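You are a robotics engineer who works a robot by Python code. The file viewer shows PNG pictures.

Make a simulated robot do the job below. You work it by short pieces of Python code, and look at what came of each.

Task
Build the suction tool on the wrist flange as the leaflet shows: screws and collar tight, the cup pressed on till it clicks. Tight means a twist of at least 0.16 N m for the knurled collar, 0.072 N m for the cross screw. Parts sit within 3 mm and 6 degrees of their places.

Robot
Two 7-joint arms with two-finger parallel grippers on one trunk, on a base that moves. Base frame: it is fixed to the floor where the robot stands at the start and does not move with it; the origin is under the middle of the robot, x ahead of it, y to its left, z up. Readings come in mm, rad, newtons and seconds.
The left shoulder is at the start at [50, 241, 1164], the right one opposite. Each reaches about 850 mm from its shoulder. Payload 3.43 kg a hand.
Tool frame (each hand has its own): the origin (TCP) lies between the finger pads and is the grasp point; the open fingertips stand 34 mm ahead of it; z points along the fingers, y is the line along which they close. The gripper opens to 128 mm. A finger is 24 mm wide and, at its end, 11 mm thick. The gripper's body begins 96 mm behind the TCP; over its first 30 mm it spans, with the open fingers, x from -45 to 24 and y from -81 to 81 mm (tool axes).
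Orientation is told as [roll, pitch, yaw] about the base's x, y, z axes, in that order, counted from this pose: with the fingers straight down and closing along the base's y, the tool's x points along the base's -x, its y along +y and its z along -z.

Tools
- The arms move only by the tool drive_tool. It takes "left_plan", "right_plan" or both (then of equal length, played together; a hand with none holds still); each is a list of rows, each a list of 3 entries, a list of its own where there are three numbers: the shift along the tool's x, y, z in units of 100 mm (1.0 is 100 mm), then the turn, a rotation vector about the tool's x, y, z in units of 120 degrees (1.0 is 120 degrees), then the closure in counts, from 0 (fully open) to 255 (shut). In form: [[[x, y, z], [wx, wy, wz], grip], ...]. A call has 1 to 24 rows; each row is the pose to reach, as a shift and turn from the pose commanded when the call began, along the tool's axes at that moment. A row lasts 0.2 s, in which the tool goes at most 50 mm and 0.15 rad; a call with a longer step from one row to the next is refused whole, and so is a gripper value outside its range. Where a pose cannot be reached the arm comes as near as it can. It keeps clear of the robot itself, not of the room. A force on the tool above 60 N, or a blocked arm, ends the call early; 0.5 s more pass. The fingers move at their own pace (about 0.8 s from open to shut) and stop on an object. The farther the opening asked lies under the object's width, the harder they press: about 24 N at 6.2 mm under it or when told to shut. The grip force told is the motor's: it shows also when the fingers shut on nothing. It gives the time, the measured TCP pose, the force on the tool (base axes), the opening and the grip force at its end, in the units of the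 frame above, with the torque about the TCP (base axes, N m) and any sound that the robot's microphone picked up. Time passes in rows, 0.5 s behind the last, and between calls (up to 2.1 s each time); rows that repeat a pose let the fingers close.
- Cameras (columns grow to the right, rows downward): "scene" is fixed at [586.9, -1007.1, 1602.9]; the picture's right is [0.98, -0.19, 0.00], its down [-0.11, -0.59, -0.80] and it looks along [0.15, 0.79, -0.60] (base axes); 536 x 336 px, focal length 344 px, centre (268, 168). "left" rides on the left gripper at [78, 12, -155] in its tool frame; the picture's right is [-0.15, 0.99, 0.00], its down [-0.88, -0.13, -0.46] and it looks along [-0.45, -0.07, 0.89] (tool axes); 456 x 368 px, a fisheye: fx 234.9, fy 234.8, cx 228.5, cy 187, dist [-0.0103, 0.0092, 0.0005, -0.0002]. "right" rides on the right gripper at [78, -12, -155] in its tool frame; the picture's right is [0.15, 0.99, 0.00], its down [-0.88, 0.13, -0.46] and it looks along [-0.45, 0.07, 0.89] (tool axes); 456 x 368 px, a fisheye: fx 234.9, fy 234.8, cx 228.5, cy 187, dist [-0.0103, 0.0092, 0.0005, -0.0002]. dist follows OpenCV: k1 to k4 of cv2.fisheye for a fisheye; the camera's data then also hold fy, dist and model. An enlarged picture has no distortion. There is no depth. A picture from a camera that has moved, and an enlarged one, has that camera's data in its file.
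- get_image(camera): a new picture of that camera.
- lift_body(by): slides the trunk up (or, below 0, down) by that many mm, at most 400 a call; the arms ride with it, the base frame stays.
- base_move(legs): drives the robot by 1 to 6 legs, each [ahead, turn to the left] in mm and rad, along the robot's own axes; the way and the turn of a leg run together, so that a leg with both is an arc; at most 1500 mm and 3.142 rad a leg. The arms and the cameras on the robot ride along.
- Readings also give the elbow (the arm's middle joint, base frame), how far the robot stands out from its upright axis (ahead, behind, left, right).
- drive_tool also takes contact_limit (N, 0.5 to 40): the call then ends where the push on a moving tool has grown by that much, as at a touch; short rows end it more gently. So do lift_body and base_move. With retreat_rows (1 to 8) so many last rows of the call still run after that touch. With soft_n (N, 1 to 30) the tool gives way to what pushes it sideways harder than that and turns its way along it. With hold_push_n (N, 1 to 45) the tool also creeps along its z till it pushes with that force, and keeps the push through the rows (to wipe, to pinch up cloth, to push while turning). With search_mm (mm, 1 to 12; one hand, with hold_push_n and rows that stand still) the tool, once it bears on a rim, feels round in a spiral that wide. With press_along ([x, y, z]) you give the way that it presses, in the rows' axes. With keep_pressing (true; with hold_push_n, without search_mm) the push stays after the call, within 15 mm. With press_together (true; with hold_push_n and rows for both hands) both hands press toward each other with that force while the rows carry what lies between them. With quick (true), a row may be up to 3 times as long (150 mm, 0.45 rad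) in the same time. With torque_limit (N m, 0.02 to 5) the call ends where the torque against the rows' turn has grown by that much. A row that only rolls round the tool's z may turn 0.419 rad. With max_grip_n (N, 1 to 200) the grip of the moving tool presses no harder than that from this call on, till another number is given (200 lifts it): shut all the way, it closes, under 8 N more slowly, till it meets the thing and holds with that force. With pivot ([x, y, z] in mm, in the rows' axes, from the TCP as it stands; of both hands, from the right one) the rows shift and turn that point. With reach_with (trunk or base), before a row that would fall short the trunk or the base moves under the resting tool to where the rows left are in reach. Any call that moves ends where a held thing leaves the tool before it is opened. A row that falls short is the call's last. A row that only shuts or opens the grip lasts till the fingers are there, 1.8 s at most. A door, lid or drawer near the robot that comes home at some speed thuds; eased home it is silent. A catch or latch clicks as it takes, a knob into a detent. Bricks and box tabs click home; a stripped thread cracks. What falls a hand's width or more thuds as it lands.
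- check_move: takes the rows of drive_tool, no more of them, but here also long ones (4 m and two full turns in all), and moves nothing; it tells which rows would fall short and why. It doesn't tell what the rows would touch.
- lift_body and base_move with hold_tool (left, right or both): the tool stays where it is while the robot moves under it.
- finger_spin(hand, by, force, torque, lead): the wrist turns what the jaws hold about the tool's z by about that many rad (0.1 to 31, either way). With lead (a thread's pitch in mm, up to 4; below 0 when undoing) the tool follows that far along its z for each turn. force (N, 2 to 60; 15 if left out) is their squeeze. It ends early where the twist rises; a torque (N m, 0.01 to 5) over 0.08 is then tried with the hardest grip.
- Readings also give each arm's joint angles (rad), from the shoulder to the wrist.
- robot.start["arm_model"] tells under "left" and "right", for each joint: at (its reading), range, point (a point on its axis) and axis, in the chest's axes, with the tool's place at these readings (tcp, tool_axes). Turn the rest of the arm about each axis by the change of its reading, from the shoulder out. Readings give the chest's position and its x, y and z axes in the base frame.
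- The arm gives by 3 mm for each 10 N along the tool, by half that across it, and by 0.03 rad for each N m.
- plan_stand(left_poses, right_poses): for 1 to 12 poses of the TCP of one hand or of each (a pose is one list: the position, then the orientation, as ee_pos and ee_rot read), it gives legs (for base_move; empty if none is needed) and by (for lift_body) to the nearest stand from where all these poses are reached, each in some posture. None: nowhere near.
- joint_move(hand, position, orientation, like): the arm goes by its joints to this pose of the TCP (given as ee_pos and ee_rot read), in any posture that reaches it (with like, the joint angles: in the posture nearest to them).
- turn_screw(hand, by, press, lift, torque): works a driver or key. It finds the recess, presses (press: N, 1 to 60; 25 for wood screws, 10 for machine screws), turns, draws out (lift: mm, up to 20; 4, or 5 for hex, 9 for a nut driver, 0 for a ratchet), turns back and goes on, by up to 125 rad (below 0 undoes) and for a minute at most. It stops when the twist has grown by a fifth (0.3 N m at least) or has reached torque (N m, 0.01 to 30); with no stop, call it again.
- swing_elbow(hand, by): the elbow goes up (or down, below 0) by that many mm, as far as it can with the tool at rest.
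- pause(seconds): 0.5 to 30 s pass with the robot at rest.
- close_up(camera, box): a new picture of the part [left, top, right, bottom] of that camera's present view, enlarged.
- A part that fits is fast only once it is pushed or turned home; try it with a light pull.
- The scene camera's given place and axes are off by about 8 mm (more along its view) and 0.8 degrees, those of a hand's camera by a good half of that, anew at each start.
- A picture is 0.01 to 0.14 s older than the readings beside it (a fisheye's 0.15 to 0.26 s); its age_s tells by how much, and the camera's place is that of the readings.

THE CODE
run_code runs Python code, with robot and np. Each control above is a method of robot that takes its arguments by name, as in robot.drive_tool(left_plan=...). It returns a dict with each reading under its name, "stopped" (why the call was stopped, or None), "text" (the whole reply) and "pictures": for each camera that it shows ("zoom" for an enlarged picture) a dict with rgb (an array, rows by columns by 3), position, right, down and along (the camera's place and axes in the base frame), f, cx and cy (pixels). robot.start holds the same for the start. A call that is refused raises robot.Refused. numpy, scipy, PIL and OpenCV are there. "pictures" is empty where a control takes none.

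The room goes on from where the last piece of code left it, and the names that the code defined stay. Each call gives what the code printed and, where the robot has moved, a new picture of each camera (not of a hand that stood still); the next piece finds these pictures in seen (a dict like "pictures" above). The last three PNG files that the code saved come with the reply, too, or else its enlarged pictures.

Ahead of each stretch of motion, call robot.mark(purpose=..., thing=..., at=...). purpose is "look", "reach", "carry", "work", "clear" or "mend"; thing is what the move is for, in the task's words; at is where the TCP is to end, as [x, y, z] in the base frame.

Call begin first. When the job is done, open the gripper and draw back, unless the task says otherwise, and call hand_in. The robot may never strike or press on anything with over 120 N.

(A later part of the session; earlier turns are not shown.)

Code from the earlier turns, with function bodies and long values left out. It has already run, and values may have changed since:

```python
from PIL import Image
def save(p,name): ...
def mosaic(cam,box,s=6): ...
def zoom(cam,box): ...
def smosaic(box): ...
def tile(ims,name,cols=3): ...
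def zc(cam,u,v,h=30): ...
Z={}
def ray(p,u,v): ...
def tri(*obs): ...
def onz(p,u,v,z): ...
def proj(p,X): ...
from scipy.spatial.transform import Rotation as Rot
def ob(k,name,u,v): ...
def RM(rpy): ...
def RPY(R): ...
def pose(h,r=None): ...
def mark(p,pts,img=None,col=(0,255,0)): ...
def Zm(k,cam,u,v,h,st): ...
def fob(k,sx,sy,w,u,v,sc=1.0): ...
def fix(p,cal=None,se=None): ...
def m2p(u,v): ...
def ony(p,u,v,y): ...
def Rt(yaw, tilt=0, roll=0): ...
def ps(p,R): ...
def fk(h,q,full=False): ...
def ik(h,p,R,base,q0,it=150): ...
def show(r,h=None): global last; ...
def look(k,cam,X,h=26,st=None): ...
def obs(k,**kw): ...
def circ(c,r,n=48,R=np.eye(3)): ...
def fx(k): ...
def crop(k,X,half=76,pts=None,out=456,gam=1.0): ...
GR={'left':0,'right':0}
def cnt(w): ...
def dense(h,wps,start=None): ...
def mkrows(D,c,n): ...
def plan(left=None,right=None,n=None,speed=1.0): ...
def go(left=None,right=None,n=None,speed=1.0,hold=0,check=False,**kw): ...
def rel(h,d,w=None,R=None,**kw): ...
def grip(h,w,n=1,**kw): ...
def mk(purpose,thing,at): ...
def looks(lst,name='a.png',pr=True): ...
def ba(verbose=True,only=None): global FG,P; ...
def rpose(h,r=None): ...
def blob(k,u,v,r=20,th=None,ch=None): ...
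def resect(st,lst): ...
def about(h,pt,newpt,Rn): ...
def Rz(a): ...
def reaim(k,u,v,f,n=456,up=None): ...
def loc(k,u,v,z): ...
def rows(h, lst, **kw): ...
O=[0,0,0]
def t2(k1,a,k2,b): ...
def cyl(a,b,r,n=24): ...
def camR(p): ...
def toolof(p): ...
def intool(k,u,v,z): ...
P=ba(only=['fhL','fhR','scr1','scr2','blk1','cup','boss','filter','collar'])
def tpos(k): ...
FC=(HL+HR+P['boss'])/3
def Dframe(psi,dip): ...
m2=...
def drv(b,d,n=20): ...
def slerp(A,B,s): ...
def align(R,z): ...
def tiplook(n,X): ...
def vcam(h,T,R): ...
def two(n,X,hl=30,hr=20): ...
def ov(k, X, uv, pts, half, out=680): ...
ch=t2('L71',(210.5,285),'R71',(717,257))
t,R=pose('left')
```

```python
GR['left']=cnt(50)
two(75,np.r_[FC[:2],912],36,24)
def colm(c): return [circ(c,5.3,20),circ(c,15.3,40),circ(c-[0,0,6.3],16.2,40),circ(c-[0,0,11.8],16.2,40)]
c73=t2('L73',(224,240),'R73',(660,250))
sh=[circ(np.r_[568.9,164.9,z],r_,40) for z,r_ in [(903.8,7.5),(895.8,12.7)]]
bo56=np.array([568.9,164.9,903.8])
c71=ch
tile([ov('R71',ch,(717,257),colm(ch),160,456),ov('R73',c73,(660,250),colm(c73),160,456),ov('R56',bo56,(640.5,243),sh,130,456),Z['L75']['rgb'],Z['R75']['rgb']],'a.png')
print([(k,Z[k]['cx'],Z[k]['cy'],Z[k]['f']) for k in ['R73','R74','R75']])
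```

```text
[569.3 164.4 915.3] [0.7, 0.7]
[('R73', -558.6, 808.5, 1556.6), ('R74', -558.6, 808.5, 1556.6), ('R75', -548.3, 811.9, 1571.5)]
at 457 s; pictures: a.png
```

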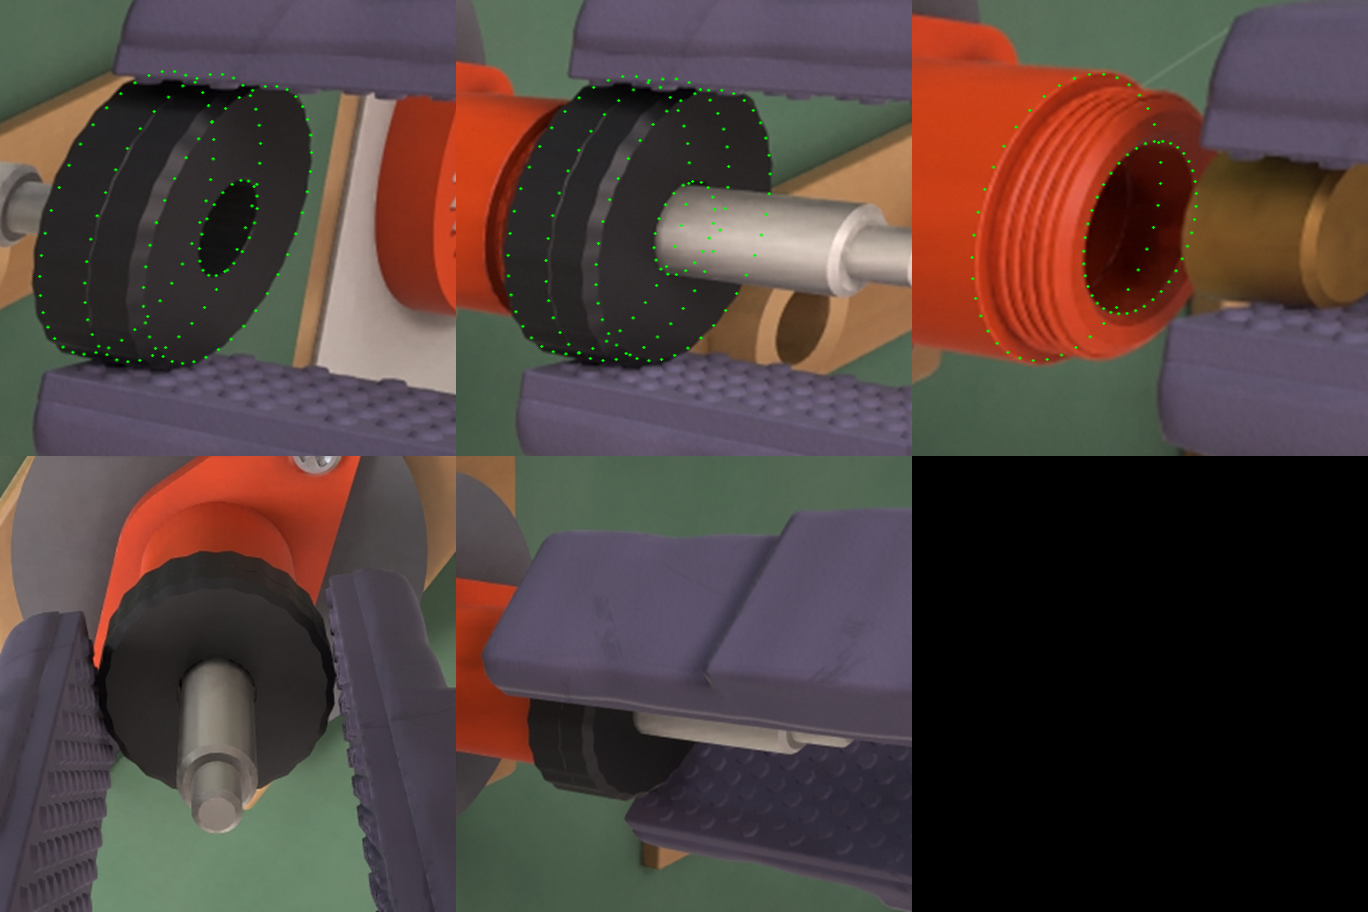

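```python
LW=Rot.from_rotvec(np.radians(-30)*np.array([1.,0,0])).as_matrix()@Rt(0);TLW=np.array([575,375,940.])
print(proj(vcam('left',TLW,LW),[np.r_[FC[:2],z] for z in (860,903,950,980)]))
CUP=P['cup'].copy();print(CUP,[onz(fx('R19e'),u-456,v-456,z) for u,v,z in [(750,457,822)]])
def cupm(c,z=np.array([0,0,1.])):
    x=np.cross(z,[0,1,0]);x/=np.linalg.norm(x);R=np.stack([x,np.cross(z,x),z],1)
    return [circ(c-z*h_,r_,24,R) for h_,r_ in CP]
CP=[(0,9.6),(7.5,8.2),(12,6.5),(22,6.5)]
rim=CUP+[0,0,4.6]
tile([crop('R19e',rim-[0,0,8],70,cupm(rim)),crop('S_cup',rim-[0,0,10],60,cupm(rim))],'a.png')
RC=Rt(11,25);TC=rim-[0,0,.5]-RC[:,2]*25
t,R=pose('left');tr,Rr_=pose('right')
wl=[(t+[0,0,56],None),(t+[0,70,62],slerp(R,LW,.35),36),(TLW,LW,30)]
wr=[([720,-150,960],slerp(Rr_,RC,.85),32),(TC-RC[:,2]*30,RC,32)]
go(left=wl,right=wr,check=True,speed=.8)
```

```text
[[138.536 143.633]
 [116.971 153.898]
 [ 90.69  167.231]
 [ 72.6   176.966]]
[ 855.689 -161.808  837.387] [array([ 792.6, -125. ,  822. ])]
13 rows every row is in reach
at 457 s; pictures: scene, a.png
```

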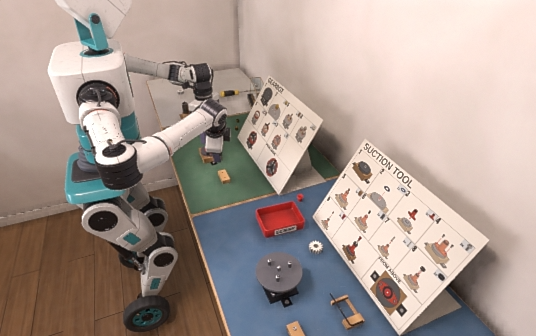

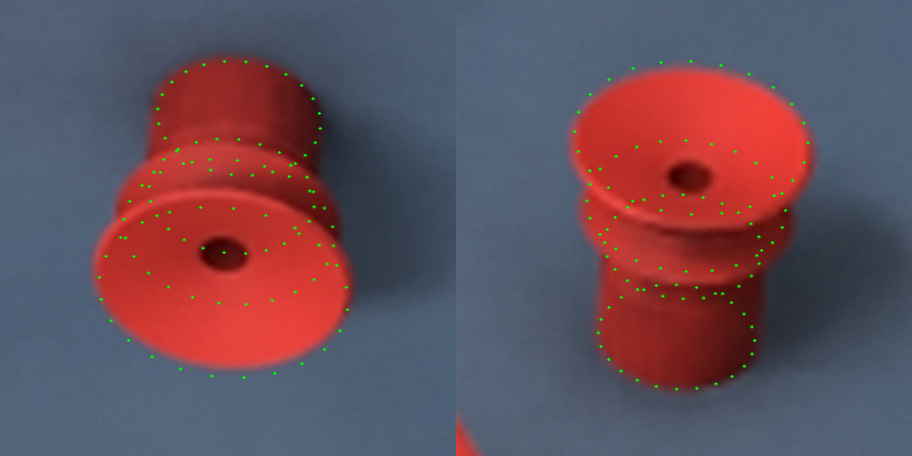

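```python
CP=[(0,10),(8,8.9),(12,6.8),(21.3,6.8)];rim=CUP+[0,0,3.6];GP=np.array([-2,0,22.5])
TC=rim-RC@GP
wr=[([720,-160,960],slerp(Rr_,RC,.85),32),(TC-RC[:,2]*32,RC,32)]
mk('reach','red cup',TC)
r=go(left=wl,right=wr,speed=.75,hold=2)
look('R76','right',rim-[0,0,8],36);look('S76','scene',rim,10);look('L76','left',np.r_[FC[:2],905],36)
tile([Z['R76']['rgb'],Z['L76']['rgb'],Z['S76']['rgb']],'a.png')
```

```text
t: 461.0
left_ee_pos: [574.8, 375.1, 939.7]
left_ee_rot: [-0.522, -0.001, -0.002]
left_ft_force: [-0.5, 0.0, -0.2]
left_mean force: [0.26, -0.21, 0.12]
left_ft_torque: [-0.01, -0.01, 0.01]
left_gripper_width: 29.6
left_grasp_force: 0.0
left_joint angles: [1.15, 0.834, -1.096, 1.845, 1.726, -1.436, 0.735]
left_elbow: [339.0, 673.1, 1085.2]
right_ee_pos: [830.6, -165.9, 889.9]
right_ee_rot: [0.0, -0.436, 0.192]
right_ft_force: [-0.6, 0.2, 0.1]
right_mean force: [0.09, 0.09, -0.22]
right_ft_torque: [0.0, 0.01, -0.01]
right_gripper_width: 31.3
right_grasp_force: 0.0
right_joint angles: [1.314, 1.194, -1.429, 1.477, -1.792, 1.051, -2.812]
right_elbow: [458.2, -305.5, 1136.5]
left joints allow a turn about the tool's z of: [3.665, -2.269]
right joints allow a turn about the tool's z of: [5.76, -0.175]
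robot x, y, heading: [181.0, 174.5, 0.197]
chest position: [181.0, 172.4, 1166.9]
stops so far: 1, the hardest at 63 N
at 461 s; pictures: scene, right, left, a.png
```

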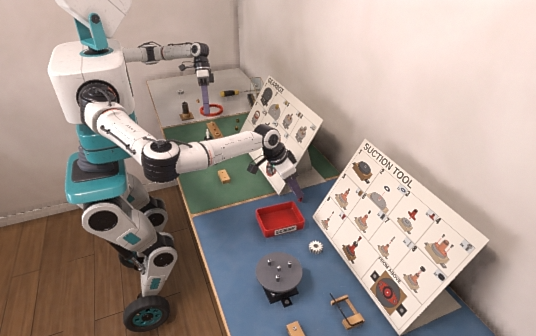

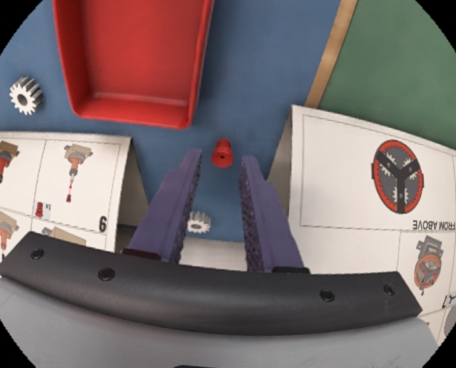

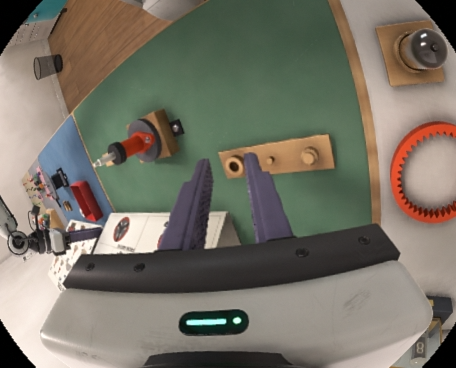

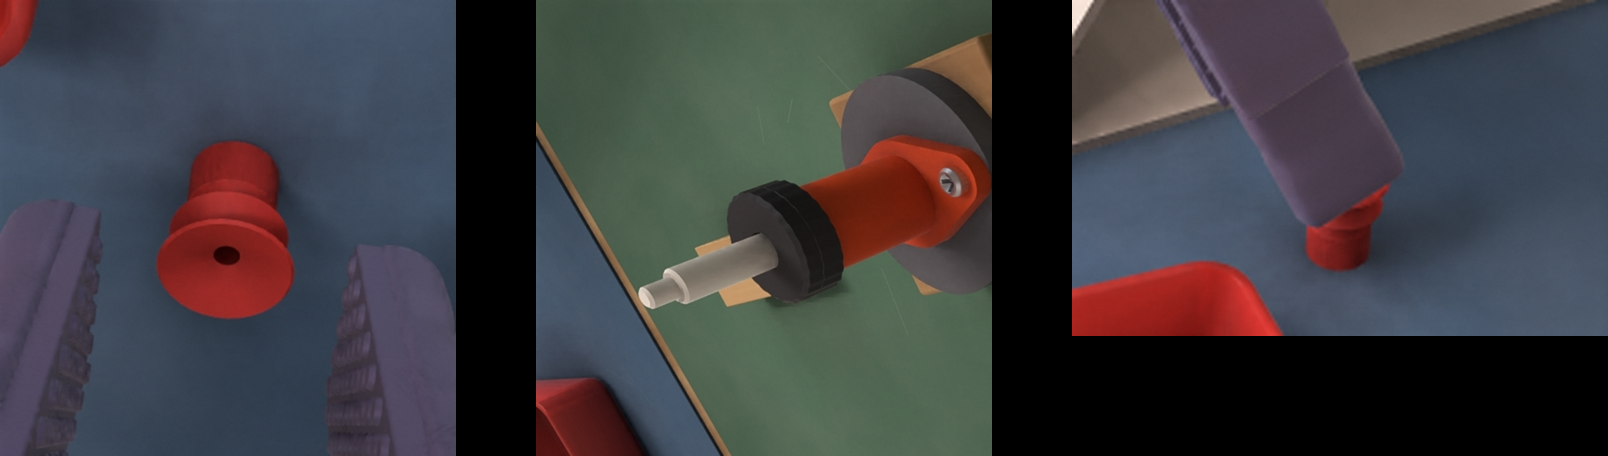

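```python
h_=loc('R76',226.5,255.5,837.6);t,R=toolof(Z['R76']);e=R.T@(h_+[0,0,3.6]-t);print(h_,e)
d=e-GP;print(d)
assert np.abs(d-[0,0,32]).max()<4
r=rows('right',[([d[0],d[1],d[2]*s],O,31.3) for s in (.15,.45,.75,.95,1,1,1)])
look('R77','right',rim-[0,0,8],36)
r=grip('right',0,n=3,max_grip_n=20)
look('R78','right',rim-[0,0,8],36);look('S78','scene',rim,10)
tile([Z['R77']['rgb'],Z['R78']['rgb'],Z['S78']['rgb']],'a.png')
```

```text
[ 854.9 -162.4  837.6] [-1.452  0.773 52.61 ]
[ 0.548  0.773 30.11 ]
t: 462.5
right_ee_pos: [843.0, -163.7, 859.6]
right_ee_rot: [-0.001, -0.435, 0.191]
right_ft_force: [0.3, 0.3, -0.1]
right_mean force: [-0.01, -0.34, 0.24]
right_ft_torque: [-0.02, -0.01, -0.02]
right_gripper_width: 31.3
right_grasp_force: 0.1
right_joint angles: [1.269, 1.138, -1.44, 1.393, -1.799, 0.99, -2.833]
right_elbow: [470.4, -294.5, 1124.6]
right joints allow a turn about the tool's z of: [5.76, -0.175]
chest position: [181.1, 172.4, 1166.9]
stops so far: 1, the hardest at 63 N
t: 463.9
right_ee_pos: [842.8, -163.5, 859.9]
right_ee_rot: [0.001, -0.437, 0.194]
right_ft_force: [-0.6, 0.5, -0.6]
right_mean force: [0.06, 0.02, 0.23]
right_ft_torque: [0.02, -0.01, 0.02]
right_gripper_width: 18.3
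right_grasp_force: 19.1
right_joint angles: [1.271, 1.138, -1.44, 1.395, -1.799, 0.99, -2.831]
right_elbow: [470.4, -294.5, 1124.6]
right joints allow a turn about the tool's z of: [5.76, -0.175]
chest position: [181.0, 172.4, 1166.9]
stops so far: 1, the hardest at 63 N
at 464 s; pictures: scene, right, a.png
```

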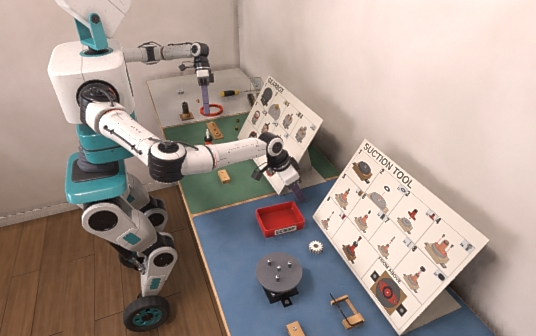

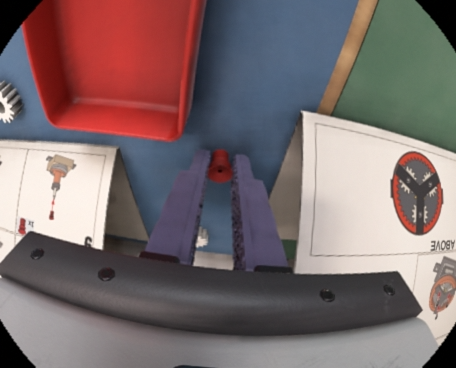

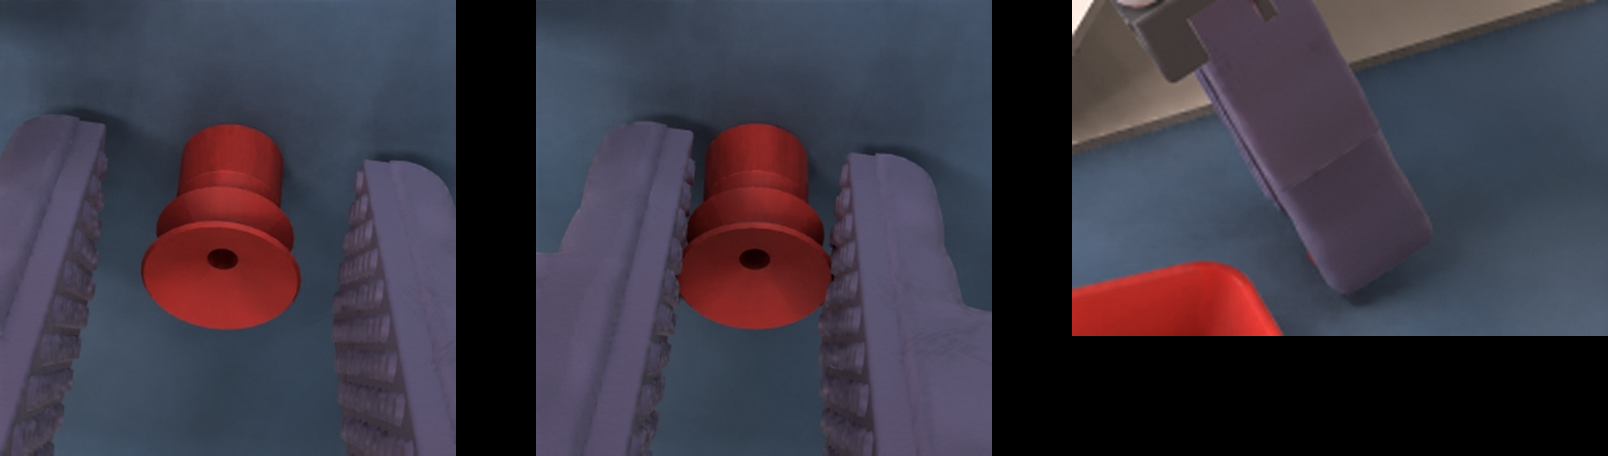

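```python
t,R=toolof(Z['R78']);h_=loc('R78',754.5-536,259,837.6);CB=R.T@(np.r_[h_[:2],819.9]-t);CZ=R.T@[0,0,1];print(CB,CZ)
t,R=pose('right');Rn=Rz(-31)@R
tg=np.array([569.3,165.2,951.5])-Rn@CB
wr=[(t+[-12,-3,35],None),([730,-135,965],Rz(-6)@R),([610,60,1015],Rz(-24)@R),(tg+[4,-14,14],Rn),(tg,Rn)]
go(right=wr+[(tg-[0,0,30],Rn)],check=True)
```

```text
[ 5.911 -0.319 43.388] [-0.422 -0.001 -0.907]
15 rows every row is in reach
at 464 s; pictures: scene
```

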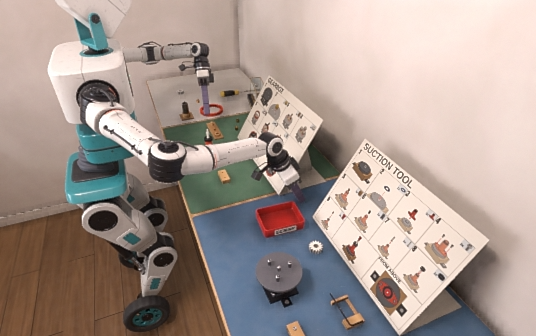

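```python
mk('carry','red cup',tg-[0,0,10])
r=go(right=wr,speed=.7,hold=2)
two(79,np.r_[FC[:2],950],20,30)
```

```text
t: 468.4
right_ee_pos: [557.2, 171.4, 995.6]
right_ee_rot: [-0.003, -0.438, -0.347]
right_ft_force: [0.4, -0.7, 0.2]
right_mean force: [0.33, 0.42, -0.07]
right_ft_torque: [0.01, 0.02, 0.02]
right_gripper_width: 18.3
right_grasp_force: 19.5
right_joint angles: [1.888, 0.302, -1.686, 2.155, -1.627, 1.707, -0.771]
right_elbow: [574.2, -68.1, 1255.6]
right joints allow a turn about the tool's z of: [3.665, -2.094]
chest position: [181.0, 172.4, 1166.4]
stops so far: 1, the hardest at 63 N
at 468 s; pictures: scene, right, a.png
```

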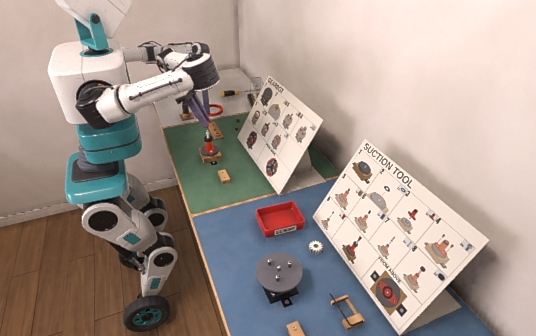

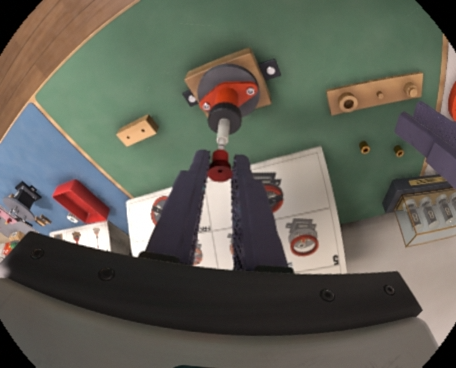

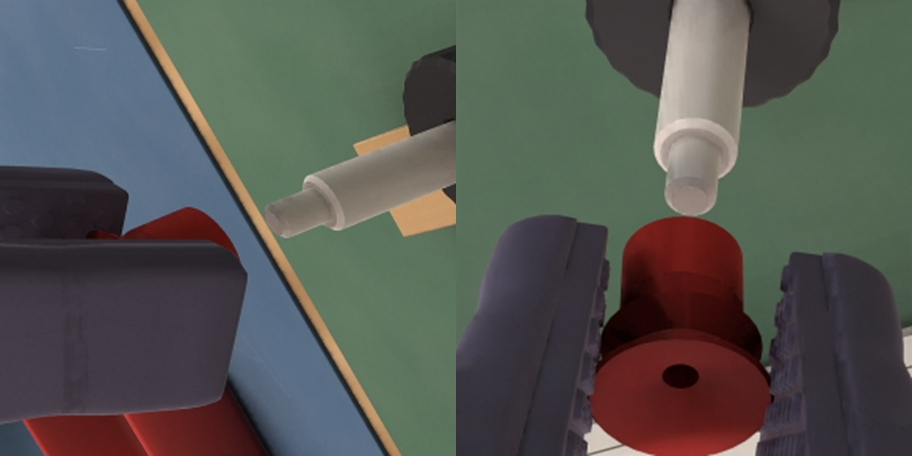

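```python
pt=t2('L79',(276,220),'R79',(691,196));cb=t2('L79',(212,250),'R79',(683,260));print(pt-cb)
t,R=toolof(Z['R79']);print(t+R@CB,R@CZ,intool('R79',680.5,376,25),intool('R78',754.5-536,259,25))
m=cupm(cb+[0,0,21.3])+[circ(pt,2.5,16),circ(pt-[0,0,9.5],4.9,20)]
tile([ov('L79',pt,(276,220),m,170),ov('R79',pt,(691,196),m,260)],'a.png')
```

```text
[568.9 165.6 944.5] [0.0, 0.0]
[569.5 165.4 955.1] [0.3, 0.3]
[ -0.6   0.2 -10.6]
[570.816 166.004 953.525] [0.001 0.003 1.   ] [-0.45 -0.32 25.  ] [-0.52 -0.37 25.  ]
at 468 s; pictures: a.png
```

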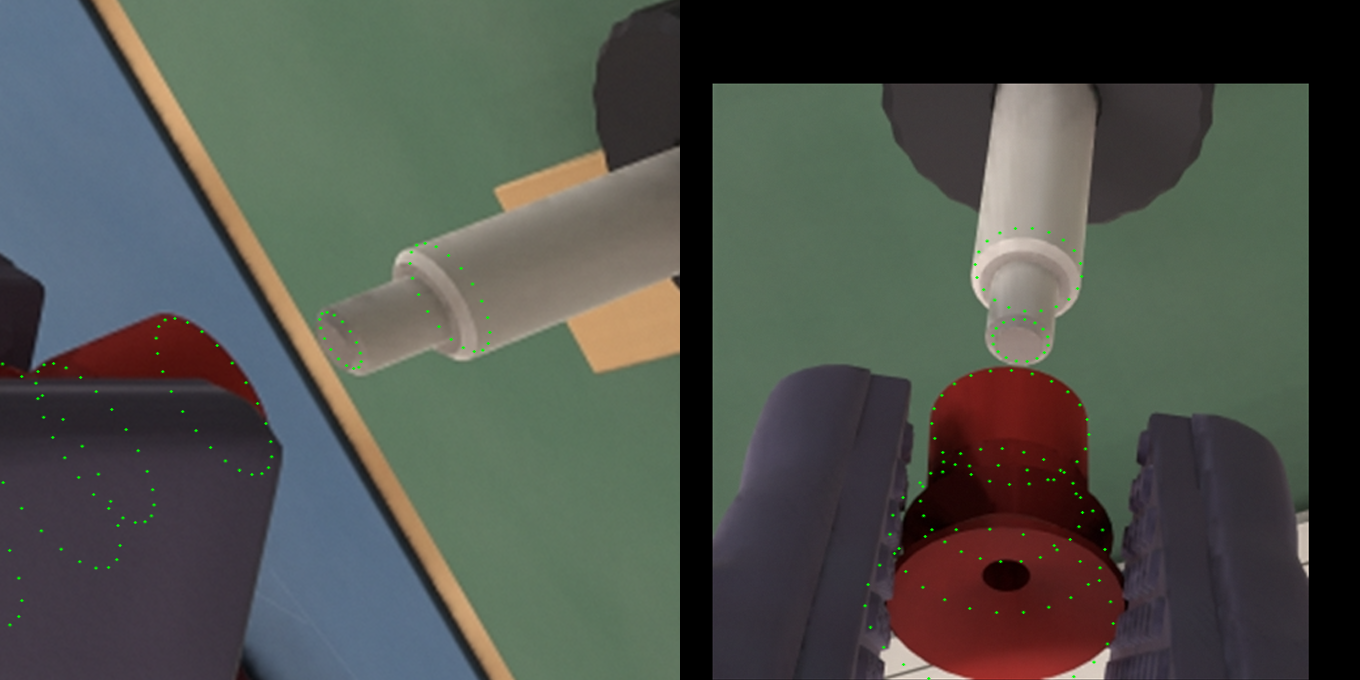

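```python
t,R=pose('right');d=np.array([-0.6,0.2,0]);zc0=t[2]
r=go(right=[(t+d+[0,0,-4],None),(t+d+[0,0,-19],None)],n=11,contact_limit=2.5)
two(80,np.r_[FC[:2],935],24,34)
```

```text
t: 470.6
right_ee_pos: [557.3, 172.3, 985.1]
right_ee_rot: [-0.003, -0.438, -0.347]
right_ft_force: [-0.9, -0.3, 0.1]
right_ft_torque: [-0.03, 0.03, -0.03]
right_gripper_width: 18.3
right_grasp_force: 19.3
right_joint angles: [1.868, 0.293, -1.709, 2.161, -1.656, 1.695, -0.756]
right_elbow: [575.7, -67.3, 1249.2]
right joints allow a turn about the tool's z of: [3.665, -2.269]
chest position: [180.4, 170.6, 1166.0]
stops so far: 1, the hardest at 63 N
stopped in row 8 (right hand): the force on the tool changed by as much as was asked; the commanded pose now lies on the row's line, as far along as the tool got
at 471 s; pictures: scene, right, a.png
```

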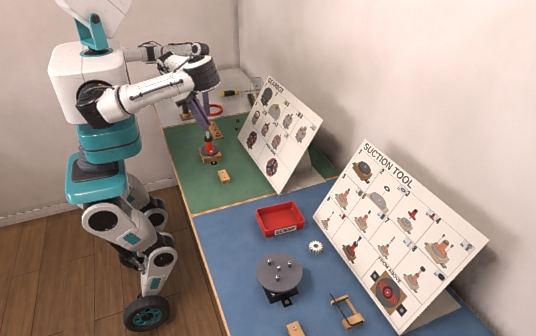

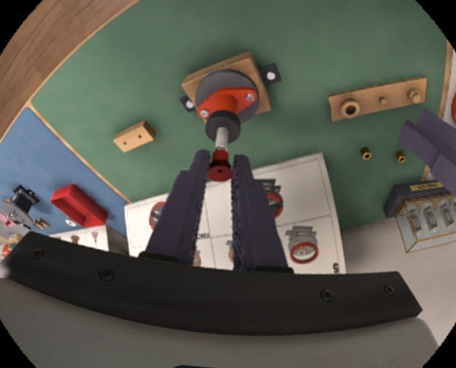

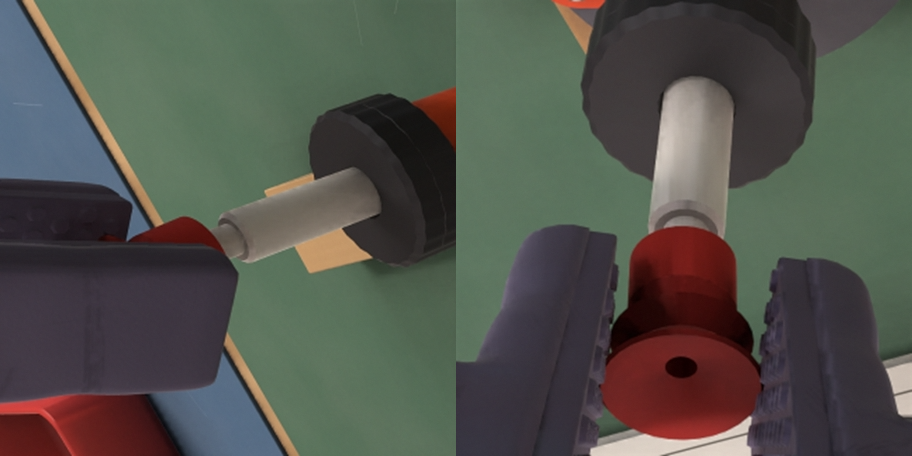

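```python
look('L80b','left',np.r_[FC[:2],942],12);look('R80b','right',np.r_[FC[:2],944],20);look('S80','scene',np.r_[FC[:2],942],6)
ch_=t2('L80',(363,192),'R80',(696,105));sh_=t2('L80',(234,238),'R80',(688,227));cb=t2('L80',(205,255),'R80',(683,266));print(sh_-cb,ch_-cb)
m=cupm(cb+[0,0,21.3])[2:]+[circ(sh_,4.8,20),circ(sh_+[0,0,9.2],2.9,16)]
p=fx('L80');o,d_=ray(p,234,238);a1=proj(fx('L80b'),o+d_*300)[0];o,d_=ray(fx('R80'),688-456,227);a2=proj(fx('R80b'),o+d_*200)[0]
tile([ov('L80b',sh_,a1,m,110,456),ov('R80b',sh_,a2,m,170,456),Z['S80']['rgb']],'a.png')
```

```text
[568.6 165.2 909.3] [0.3, 0.3]
[567.4 166.6 936.6] [0.5, 0.5]
[568.5 166.1 942.4] [0.4, 0.4]
[-1.1  0.5 -5.8] [  0.1  -0.9 -33.1]
at 471 s; pictures: a.png
```

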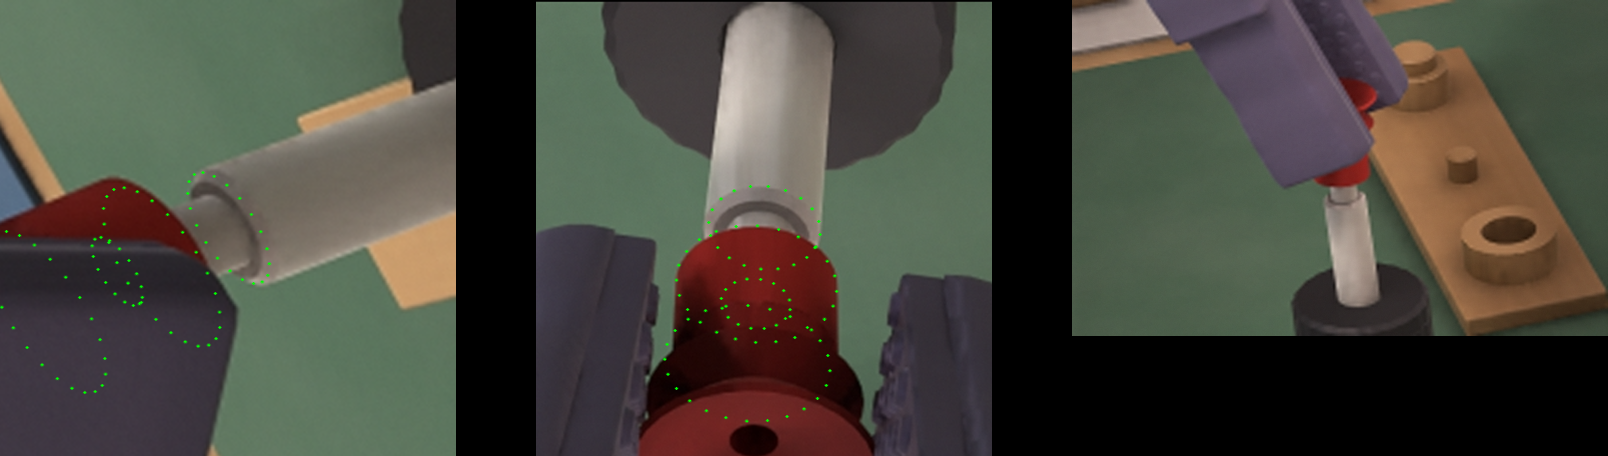

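```python
t,R=pose('right');d=np.array([0.4,-0.6,0])
mk('work','red cup',t-[0,0,8])
r=go(right=[(t+d+[0,0,-2],None),(t+d+[0,0,-13],None)],n=11,contact_limit=16)
two(81,np.r_[FC[:2],930],24,34);look('S81','scene',np.r_[FC[:2],942],6);save(Z['S81'],'b.png')
```

```text
t: 472.9
right_ee_pos: [558.4, 171.6, 976.5]
right_ee_rot: [0.004, -0.447, -0.352]
right_ft_force: [-0.2, 0.5, 12.6]
right_ft_torque: [-0.02, -0.14, 0.02]
right_gripper_width: 18.3
right_grasp_force: 19.1
right_joint angles: [1.855, 0.291, -1.726, 2.168, -1.688, 1.688, -0.74]
right_elbow: [576.5, -67.1, 1246.1]
right joints allow a turn about the tool's z of: [3.84, -2.269]
chest position: [179.0, 171.5, 1166.7]
heard: snap
stops so far: 1, the hardest at 63 N
at 473 s; pictures: scene, right, a.png, b.png
```

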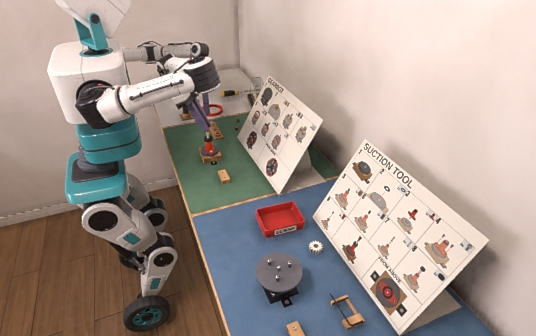

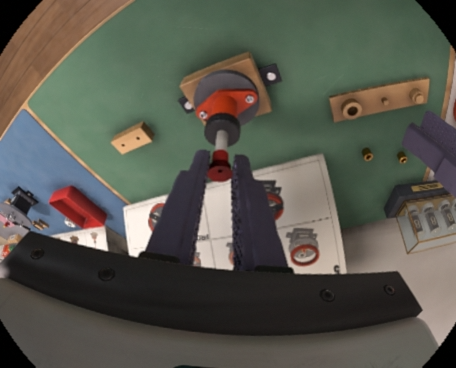

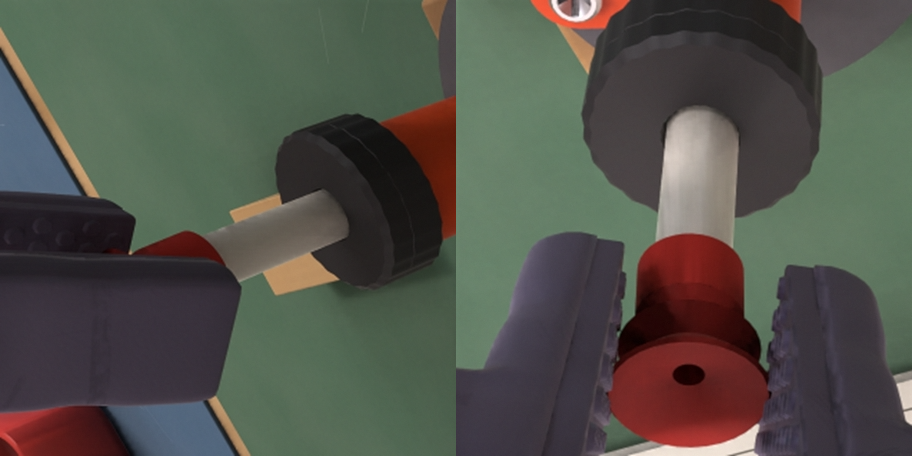

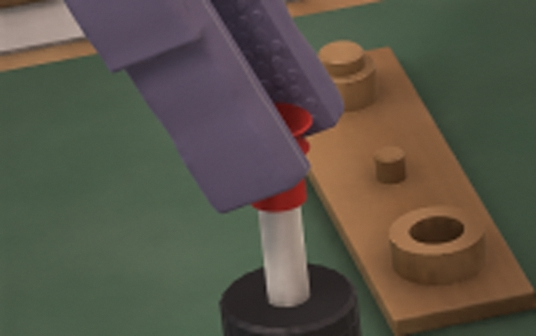

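```python
r=rel('right',[0,0,4.0],n=3,hold=2)
r=rel('right',[0,0,3.0],n=8,hold=2,contact_limit=2.5)
two(82,np.r_[FC[:2],930],24,34);look('S82','scene',np.r_[FC[:2],942],6);save(Z['S82'],'b.png')
```

```text
t: 474.0
right_ee_pos: [558.2, 171.3, 976.8]
right_ee_rot: [0.002, -0.441, -0.353]
right_ft_force: [1.0, 0.4, 7.0]
right_mean force: [0.27, 0.9, 6.69]
right_ft_torque: [0.03, -0.1, -0.01]
right_gripper_width: 18.3
right_grasp_force: 19.1
right_joint angles: [1.855, 0.293, -1.724, 2.168, -1.681, 1.688, -0.744]
right_elbow: [578.4, -66.7, 1247.0]
right joints allow a turn about the tool's z of: [3.84, -2.269]
chest position: [179.4, 171.5, 1166.5]
stops so far: 1, the hardest at 63 N
t: 476.2
right_ee_pos: [557.5, 170.0, 977.9]
right_ee_rot: [-0.002, -0.436, -0.349]
right_ft_force: [0.1, 0.9, 0.4]
right_mean force: [-0.28, 0.9, 0.33]
right_ft_torque: [0.02, -0.04, -0.01]
right_gripper_width: 18.3
right_grasp_force: 19.3
right_joint angles: [1.855, 0.297, -1.721, 2.166, -1.674, 1.688, -0.75]
right_elbow: [577.1, -68.9, 1246.2]
right joints allow a turn about the tool's z of: [3.665, -2.269]
chest position: [181.2, 172.3, 1167.3]
stops so far: 1, the hardest at 63 N
at 476 s; pictures: scene, a.png, b.png
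```

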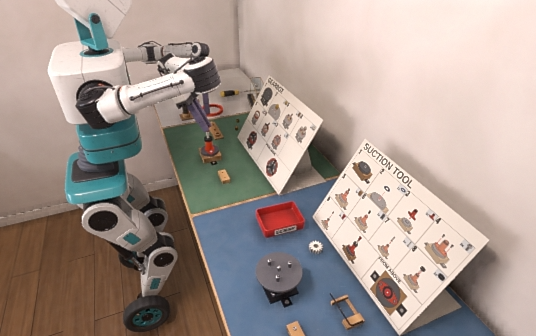

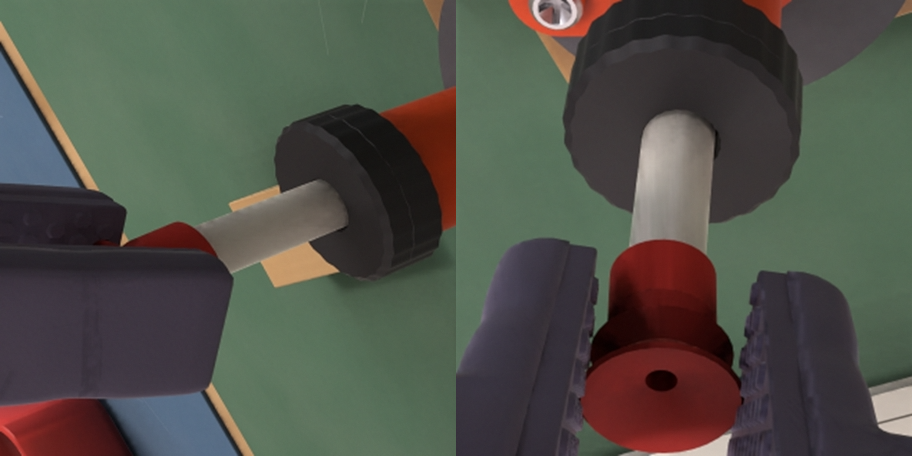

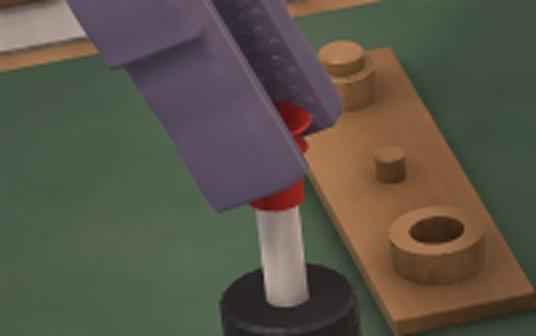

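```python
r=rel('right',[0,0.3,2.0],n=4,hold=3,contact_limit=3)
two(83,np.r_[FC[:2],930],24,34);look('S83','scene',np.r_[FC[:2],942],6);save(Z['S83'],'b.png')
```

```text
t: 478.0
right_ee_pos: [558.3, 170.2, 978.3]
right_ee_rot: [-0.001, -0.437, -0.35]
right_ft_force: [0.8, -0.9, -0.5]
right_mean force: [0.14, 0.38, -2.71]
right_ft_torque: [0.05, -0.04, 0.02]
right_gripper_width: 18.3
right_grasp_force: 19.0
right_joint angles: [1.857, 0.297, -1.717, 2.164, -1.672, 1.689, -0.752]
right_elbow: [577.1, -68.9, 1246.2]
right joints allow a turn about the tool's z of: [3.84, -2.269]
chest position: [181.2, 172.3, 1167.3]
stops so far: 1, the hardest at 63 N
stopped in row 6 (right hand): the force on the tool changed by as much as was asked; the commanded pose now lies on the row's line, as far along as the tool got
at 478 s; pictures: scene, a.png, b.png
```

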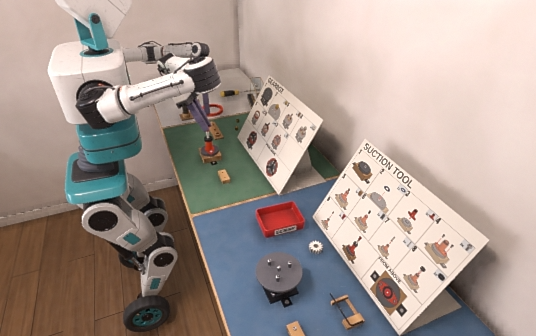

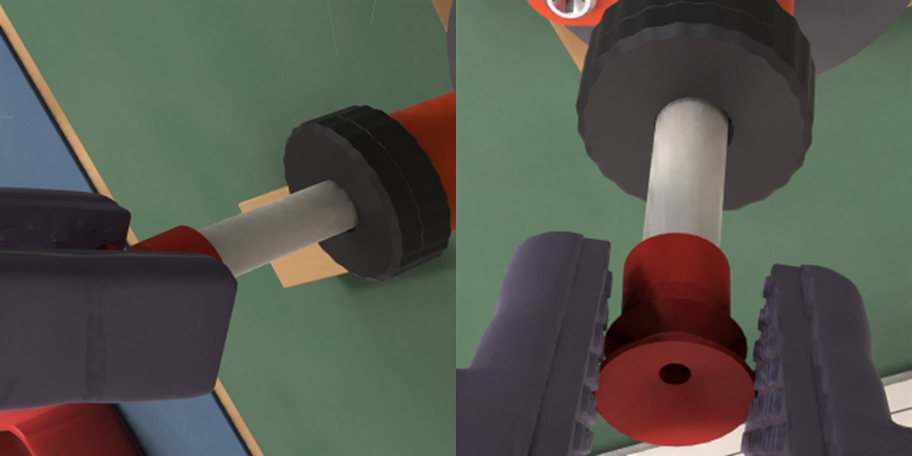

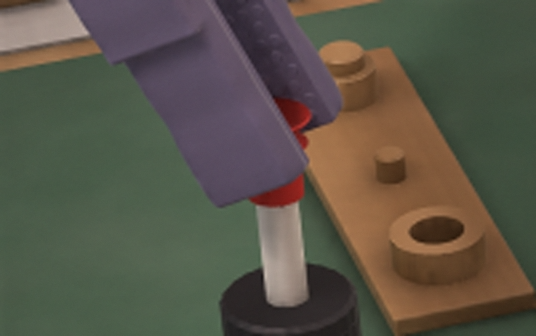

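```python
t,R=pose('right');tl,Rl_=pose('left');end=np.array([520,-90,1060.])
mk('clear','finished suction tool',end)
r=grip('right',40,n=3)
wr=[(t-R[:,2]*42,None),([535,90,1060],Rt(-20,14),70),(end,Rt(-20,0),110)]
wl=[(tl+[-25,15,85],None,110)]
go(left=wl,right=wr,check=True,speed=.8)
r=go(left=wl,right=wr,speed=.8,hold=2)
X=np.r_[FC[:2],895]
look('L84','left',X,36);look('R84','right',X,36);look('S84','scene',X,20)
tile([reaim('L84',228,228,1250,up=[0,0,1]),reaim('R84',228,228,1250,up=[0,0,1]),Z['S84']['rgb']],'a.png')
m2b=smosaic([150,70,330,215]);Image.fromarray(m2b).save('b.png')
Image.fromarray(np.abs(m2b.astype(int)-m2).clip(0,85).astype(np.uint8)*3).save('c.png')
```

```text
t: 478.9
right_ee_pos: [558.3, 170.2, 978.4]
right_ee_rot: [-0.001, -0.437, -0.35]
right_ft_force: [1.0, -0.2, 0.6]
right_mean force: [0.08, 0.27, 0.05]
right_ft_torque: [0.01, 0.0, 0.0]
right_gripper_width: 40.3
right_grasp_force: 0.0
right_joint angles: [1.857, 0.297, -1.719, 2.164, -1.672, 1.689, -0.752]
right_elbow: [574.9, -65.9, 1247.5]
right joints allow a turn about the tool's z of: [3.84, -2.269]
chest position: [181.1, 172.3, 1167.3]
stops so far: 1, the hardest at 63 N
12 rows every row is in reach
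t: 481.8
left_ee_pos: [551.2, 388.8, 1025.5]
left_ee_rot: [-0.52, -0.001, -0.003]
left_ft_force: [0.3, -0.7, -0.1]
left_mean force: [-0.1, 0.0, -0.06]
left_ft_torque: [-0.03, 0.0, 0.02]
left_gripper_width: 108.9
left_grasp_force: 0.1
left_joint angles: [1.295, 0.895, -1.009, 1.911, 1.887, -1.574, 0.829]
left_elbow: [333.9, 683.1, 1121.1]
right_ee_pos: [517.9, -89.2, 1060.7]
right_ee_rot: [-0.001, 0.002, -0.351]
right_ft_force: [0.6, 0.3, -0.1]
right_mean force: [-0.2, 0.07, 0.05]
right_ft_torque: [0.01, 0.01, -0.03]
right_gripper_width: 108.4
right_grasp_force: 0.1
right_joint angles: [1.955, 1.428, -1.433, 2.332, -1.155, 1.899, -1.613]
right_elbow: [394.6, -342.9, 1192.7]
left joints allow a turn about the tool's z of: [3.84, -2.269]
right joints allow a turn about the tool's z of: [4.538, -1.396]
robot x, y, heading: [181.0, 174.5, 0.197]
chest position: [181.1, 172.3, 1167.0]
stops so far: 1, the hardest at 63 N
at 482 s; pictures: scene, right, left, a.png, b.png, c.png
```

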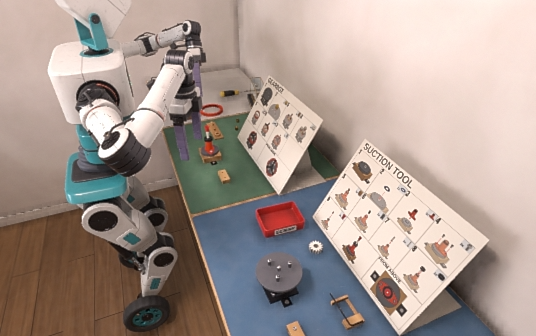

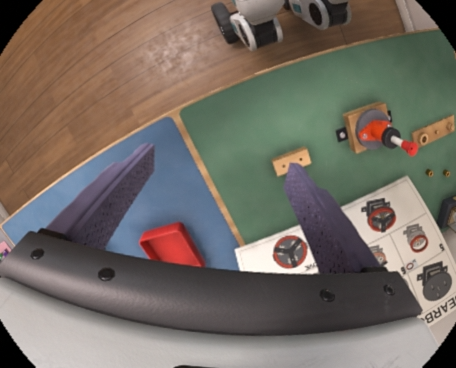

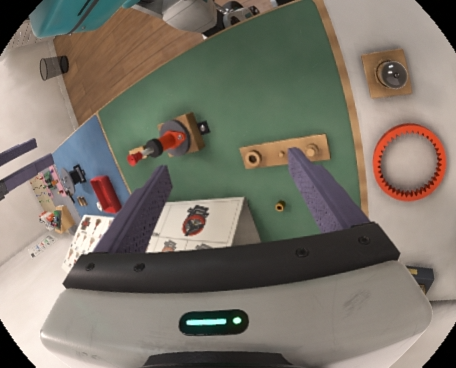

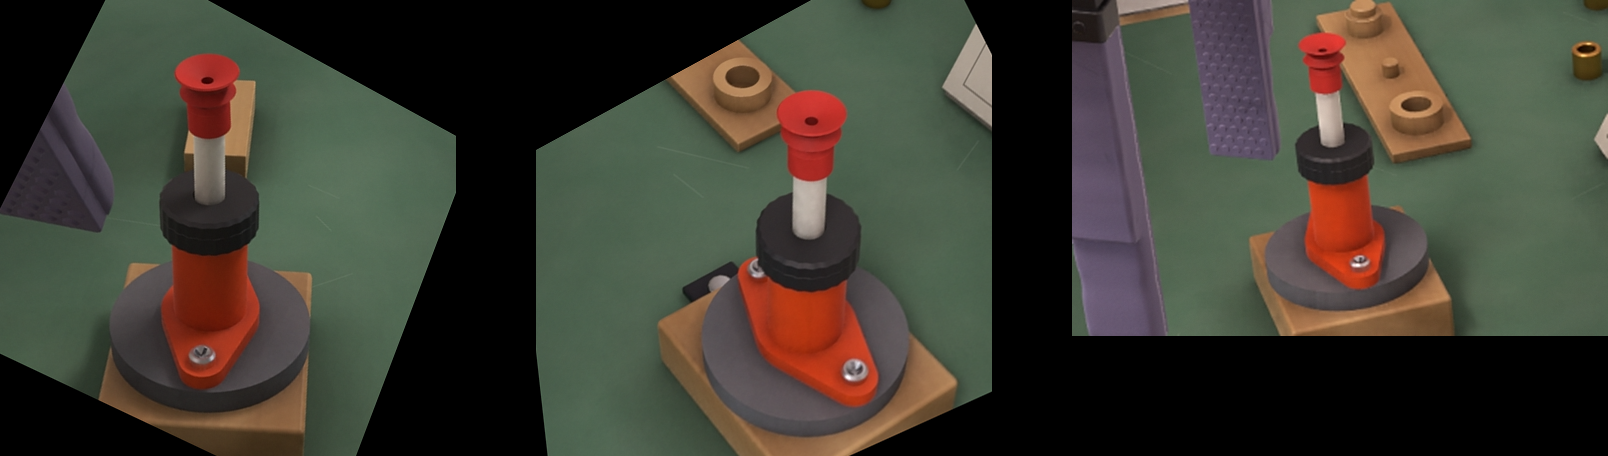

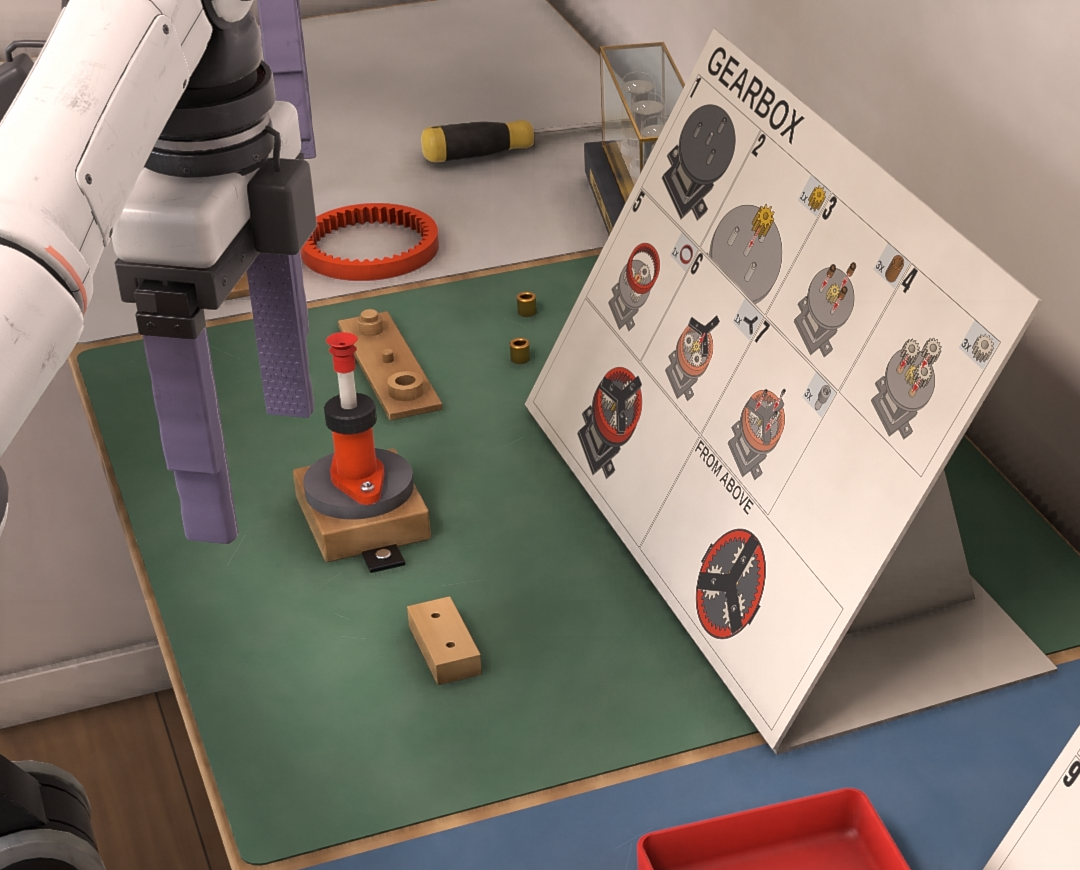

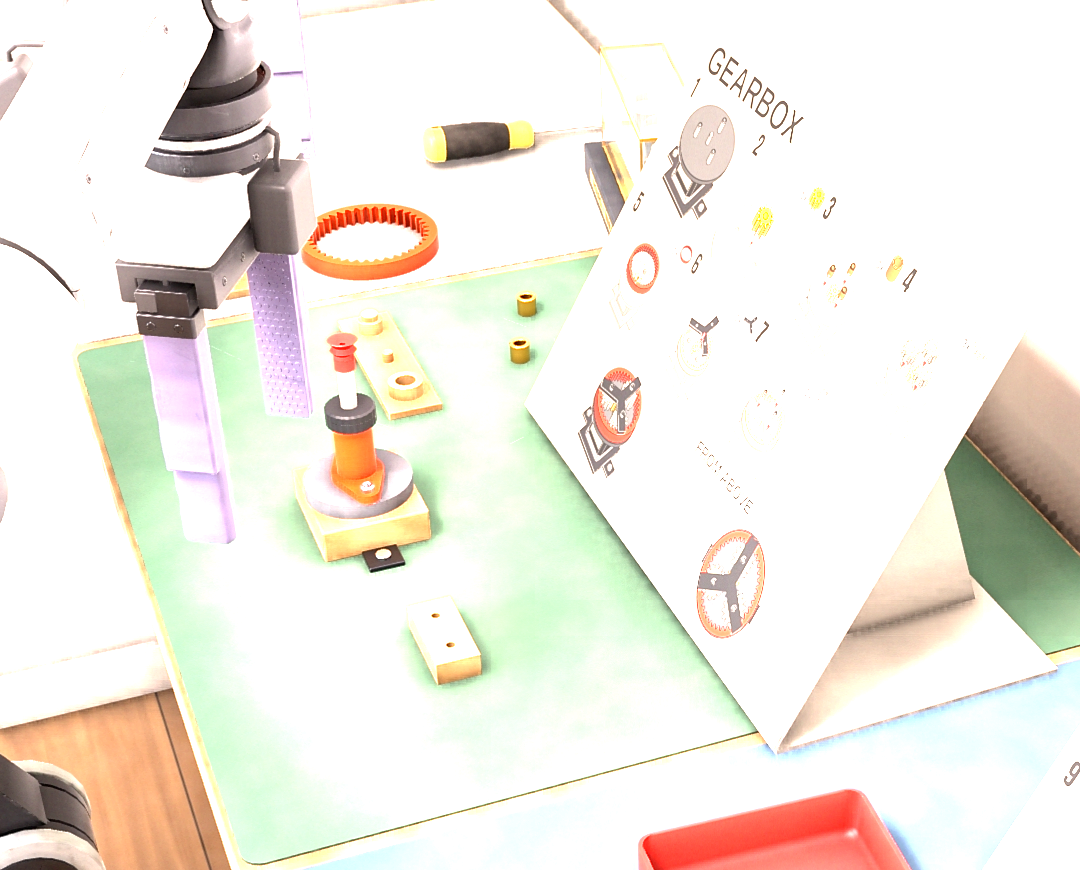

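Request:
hand_in()

```text
Handed in.
```

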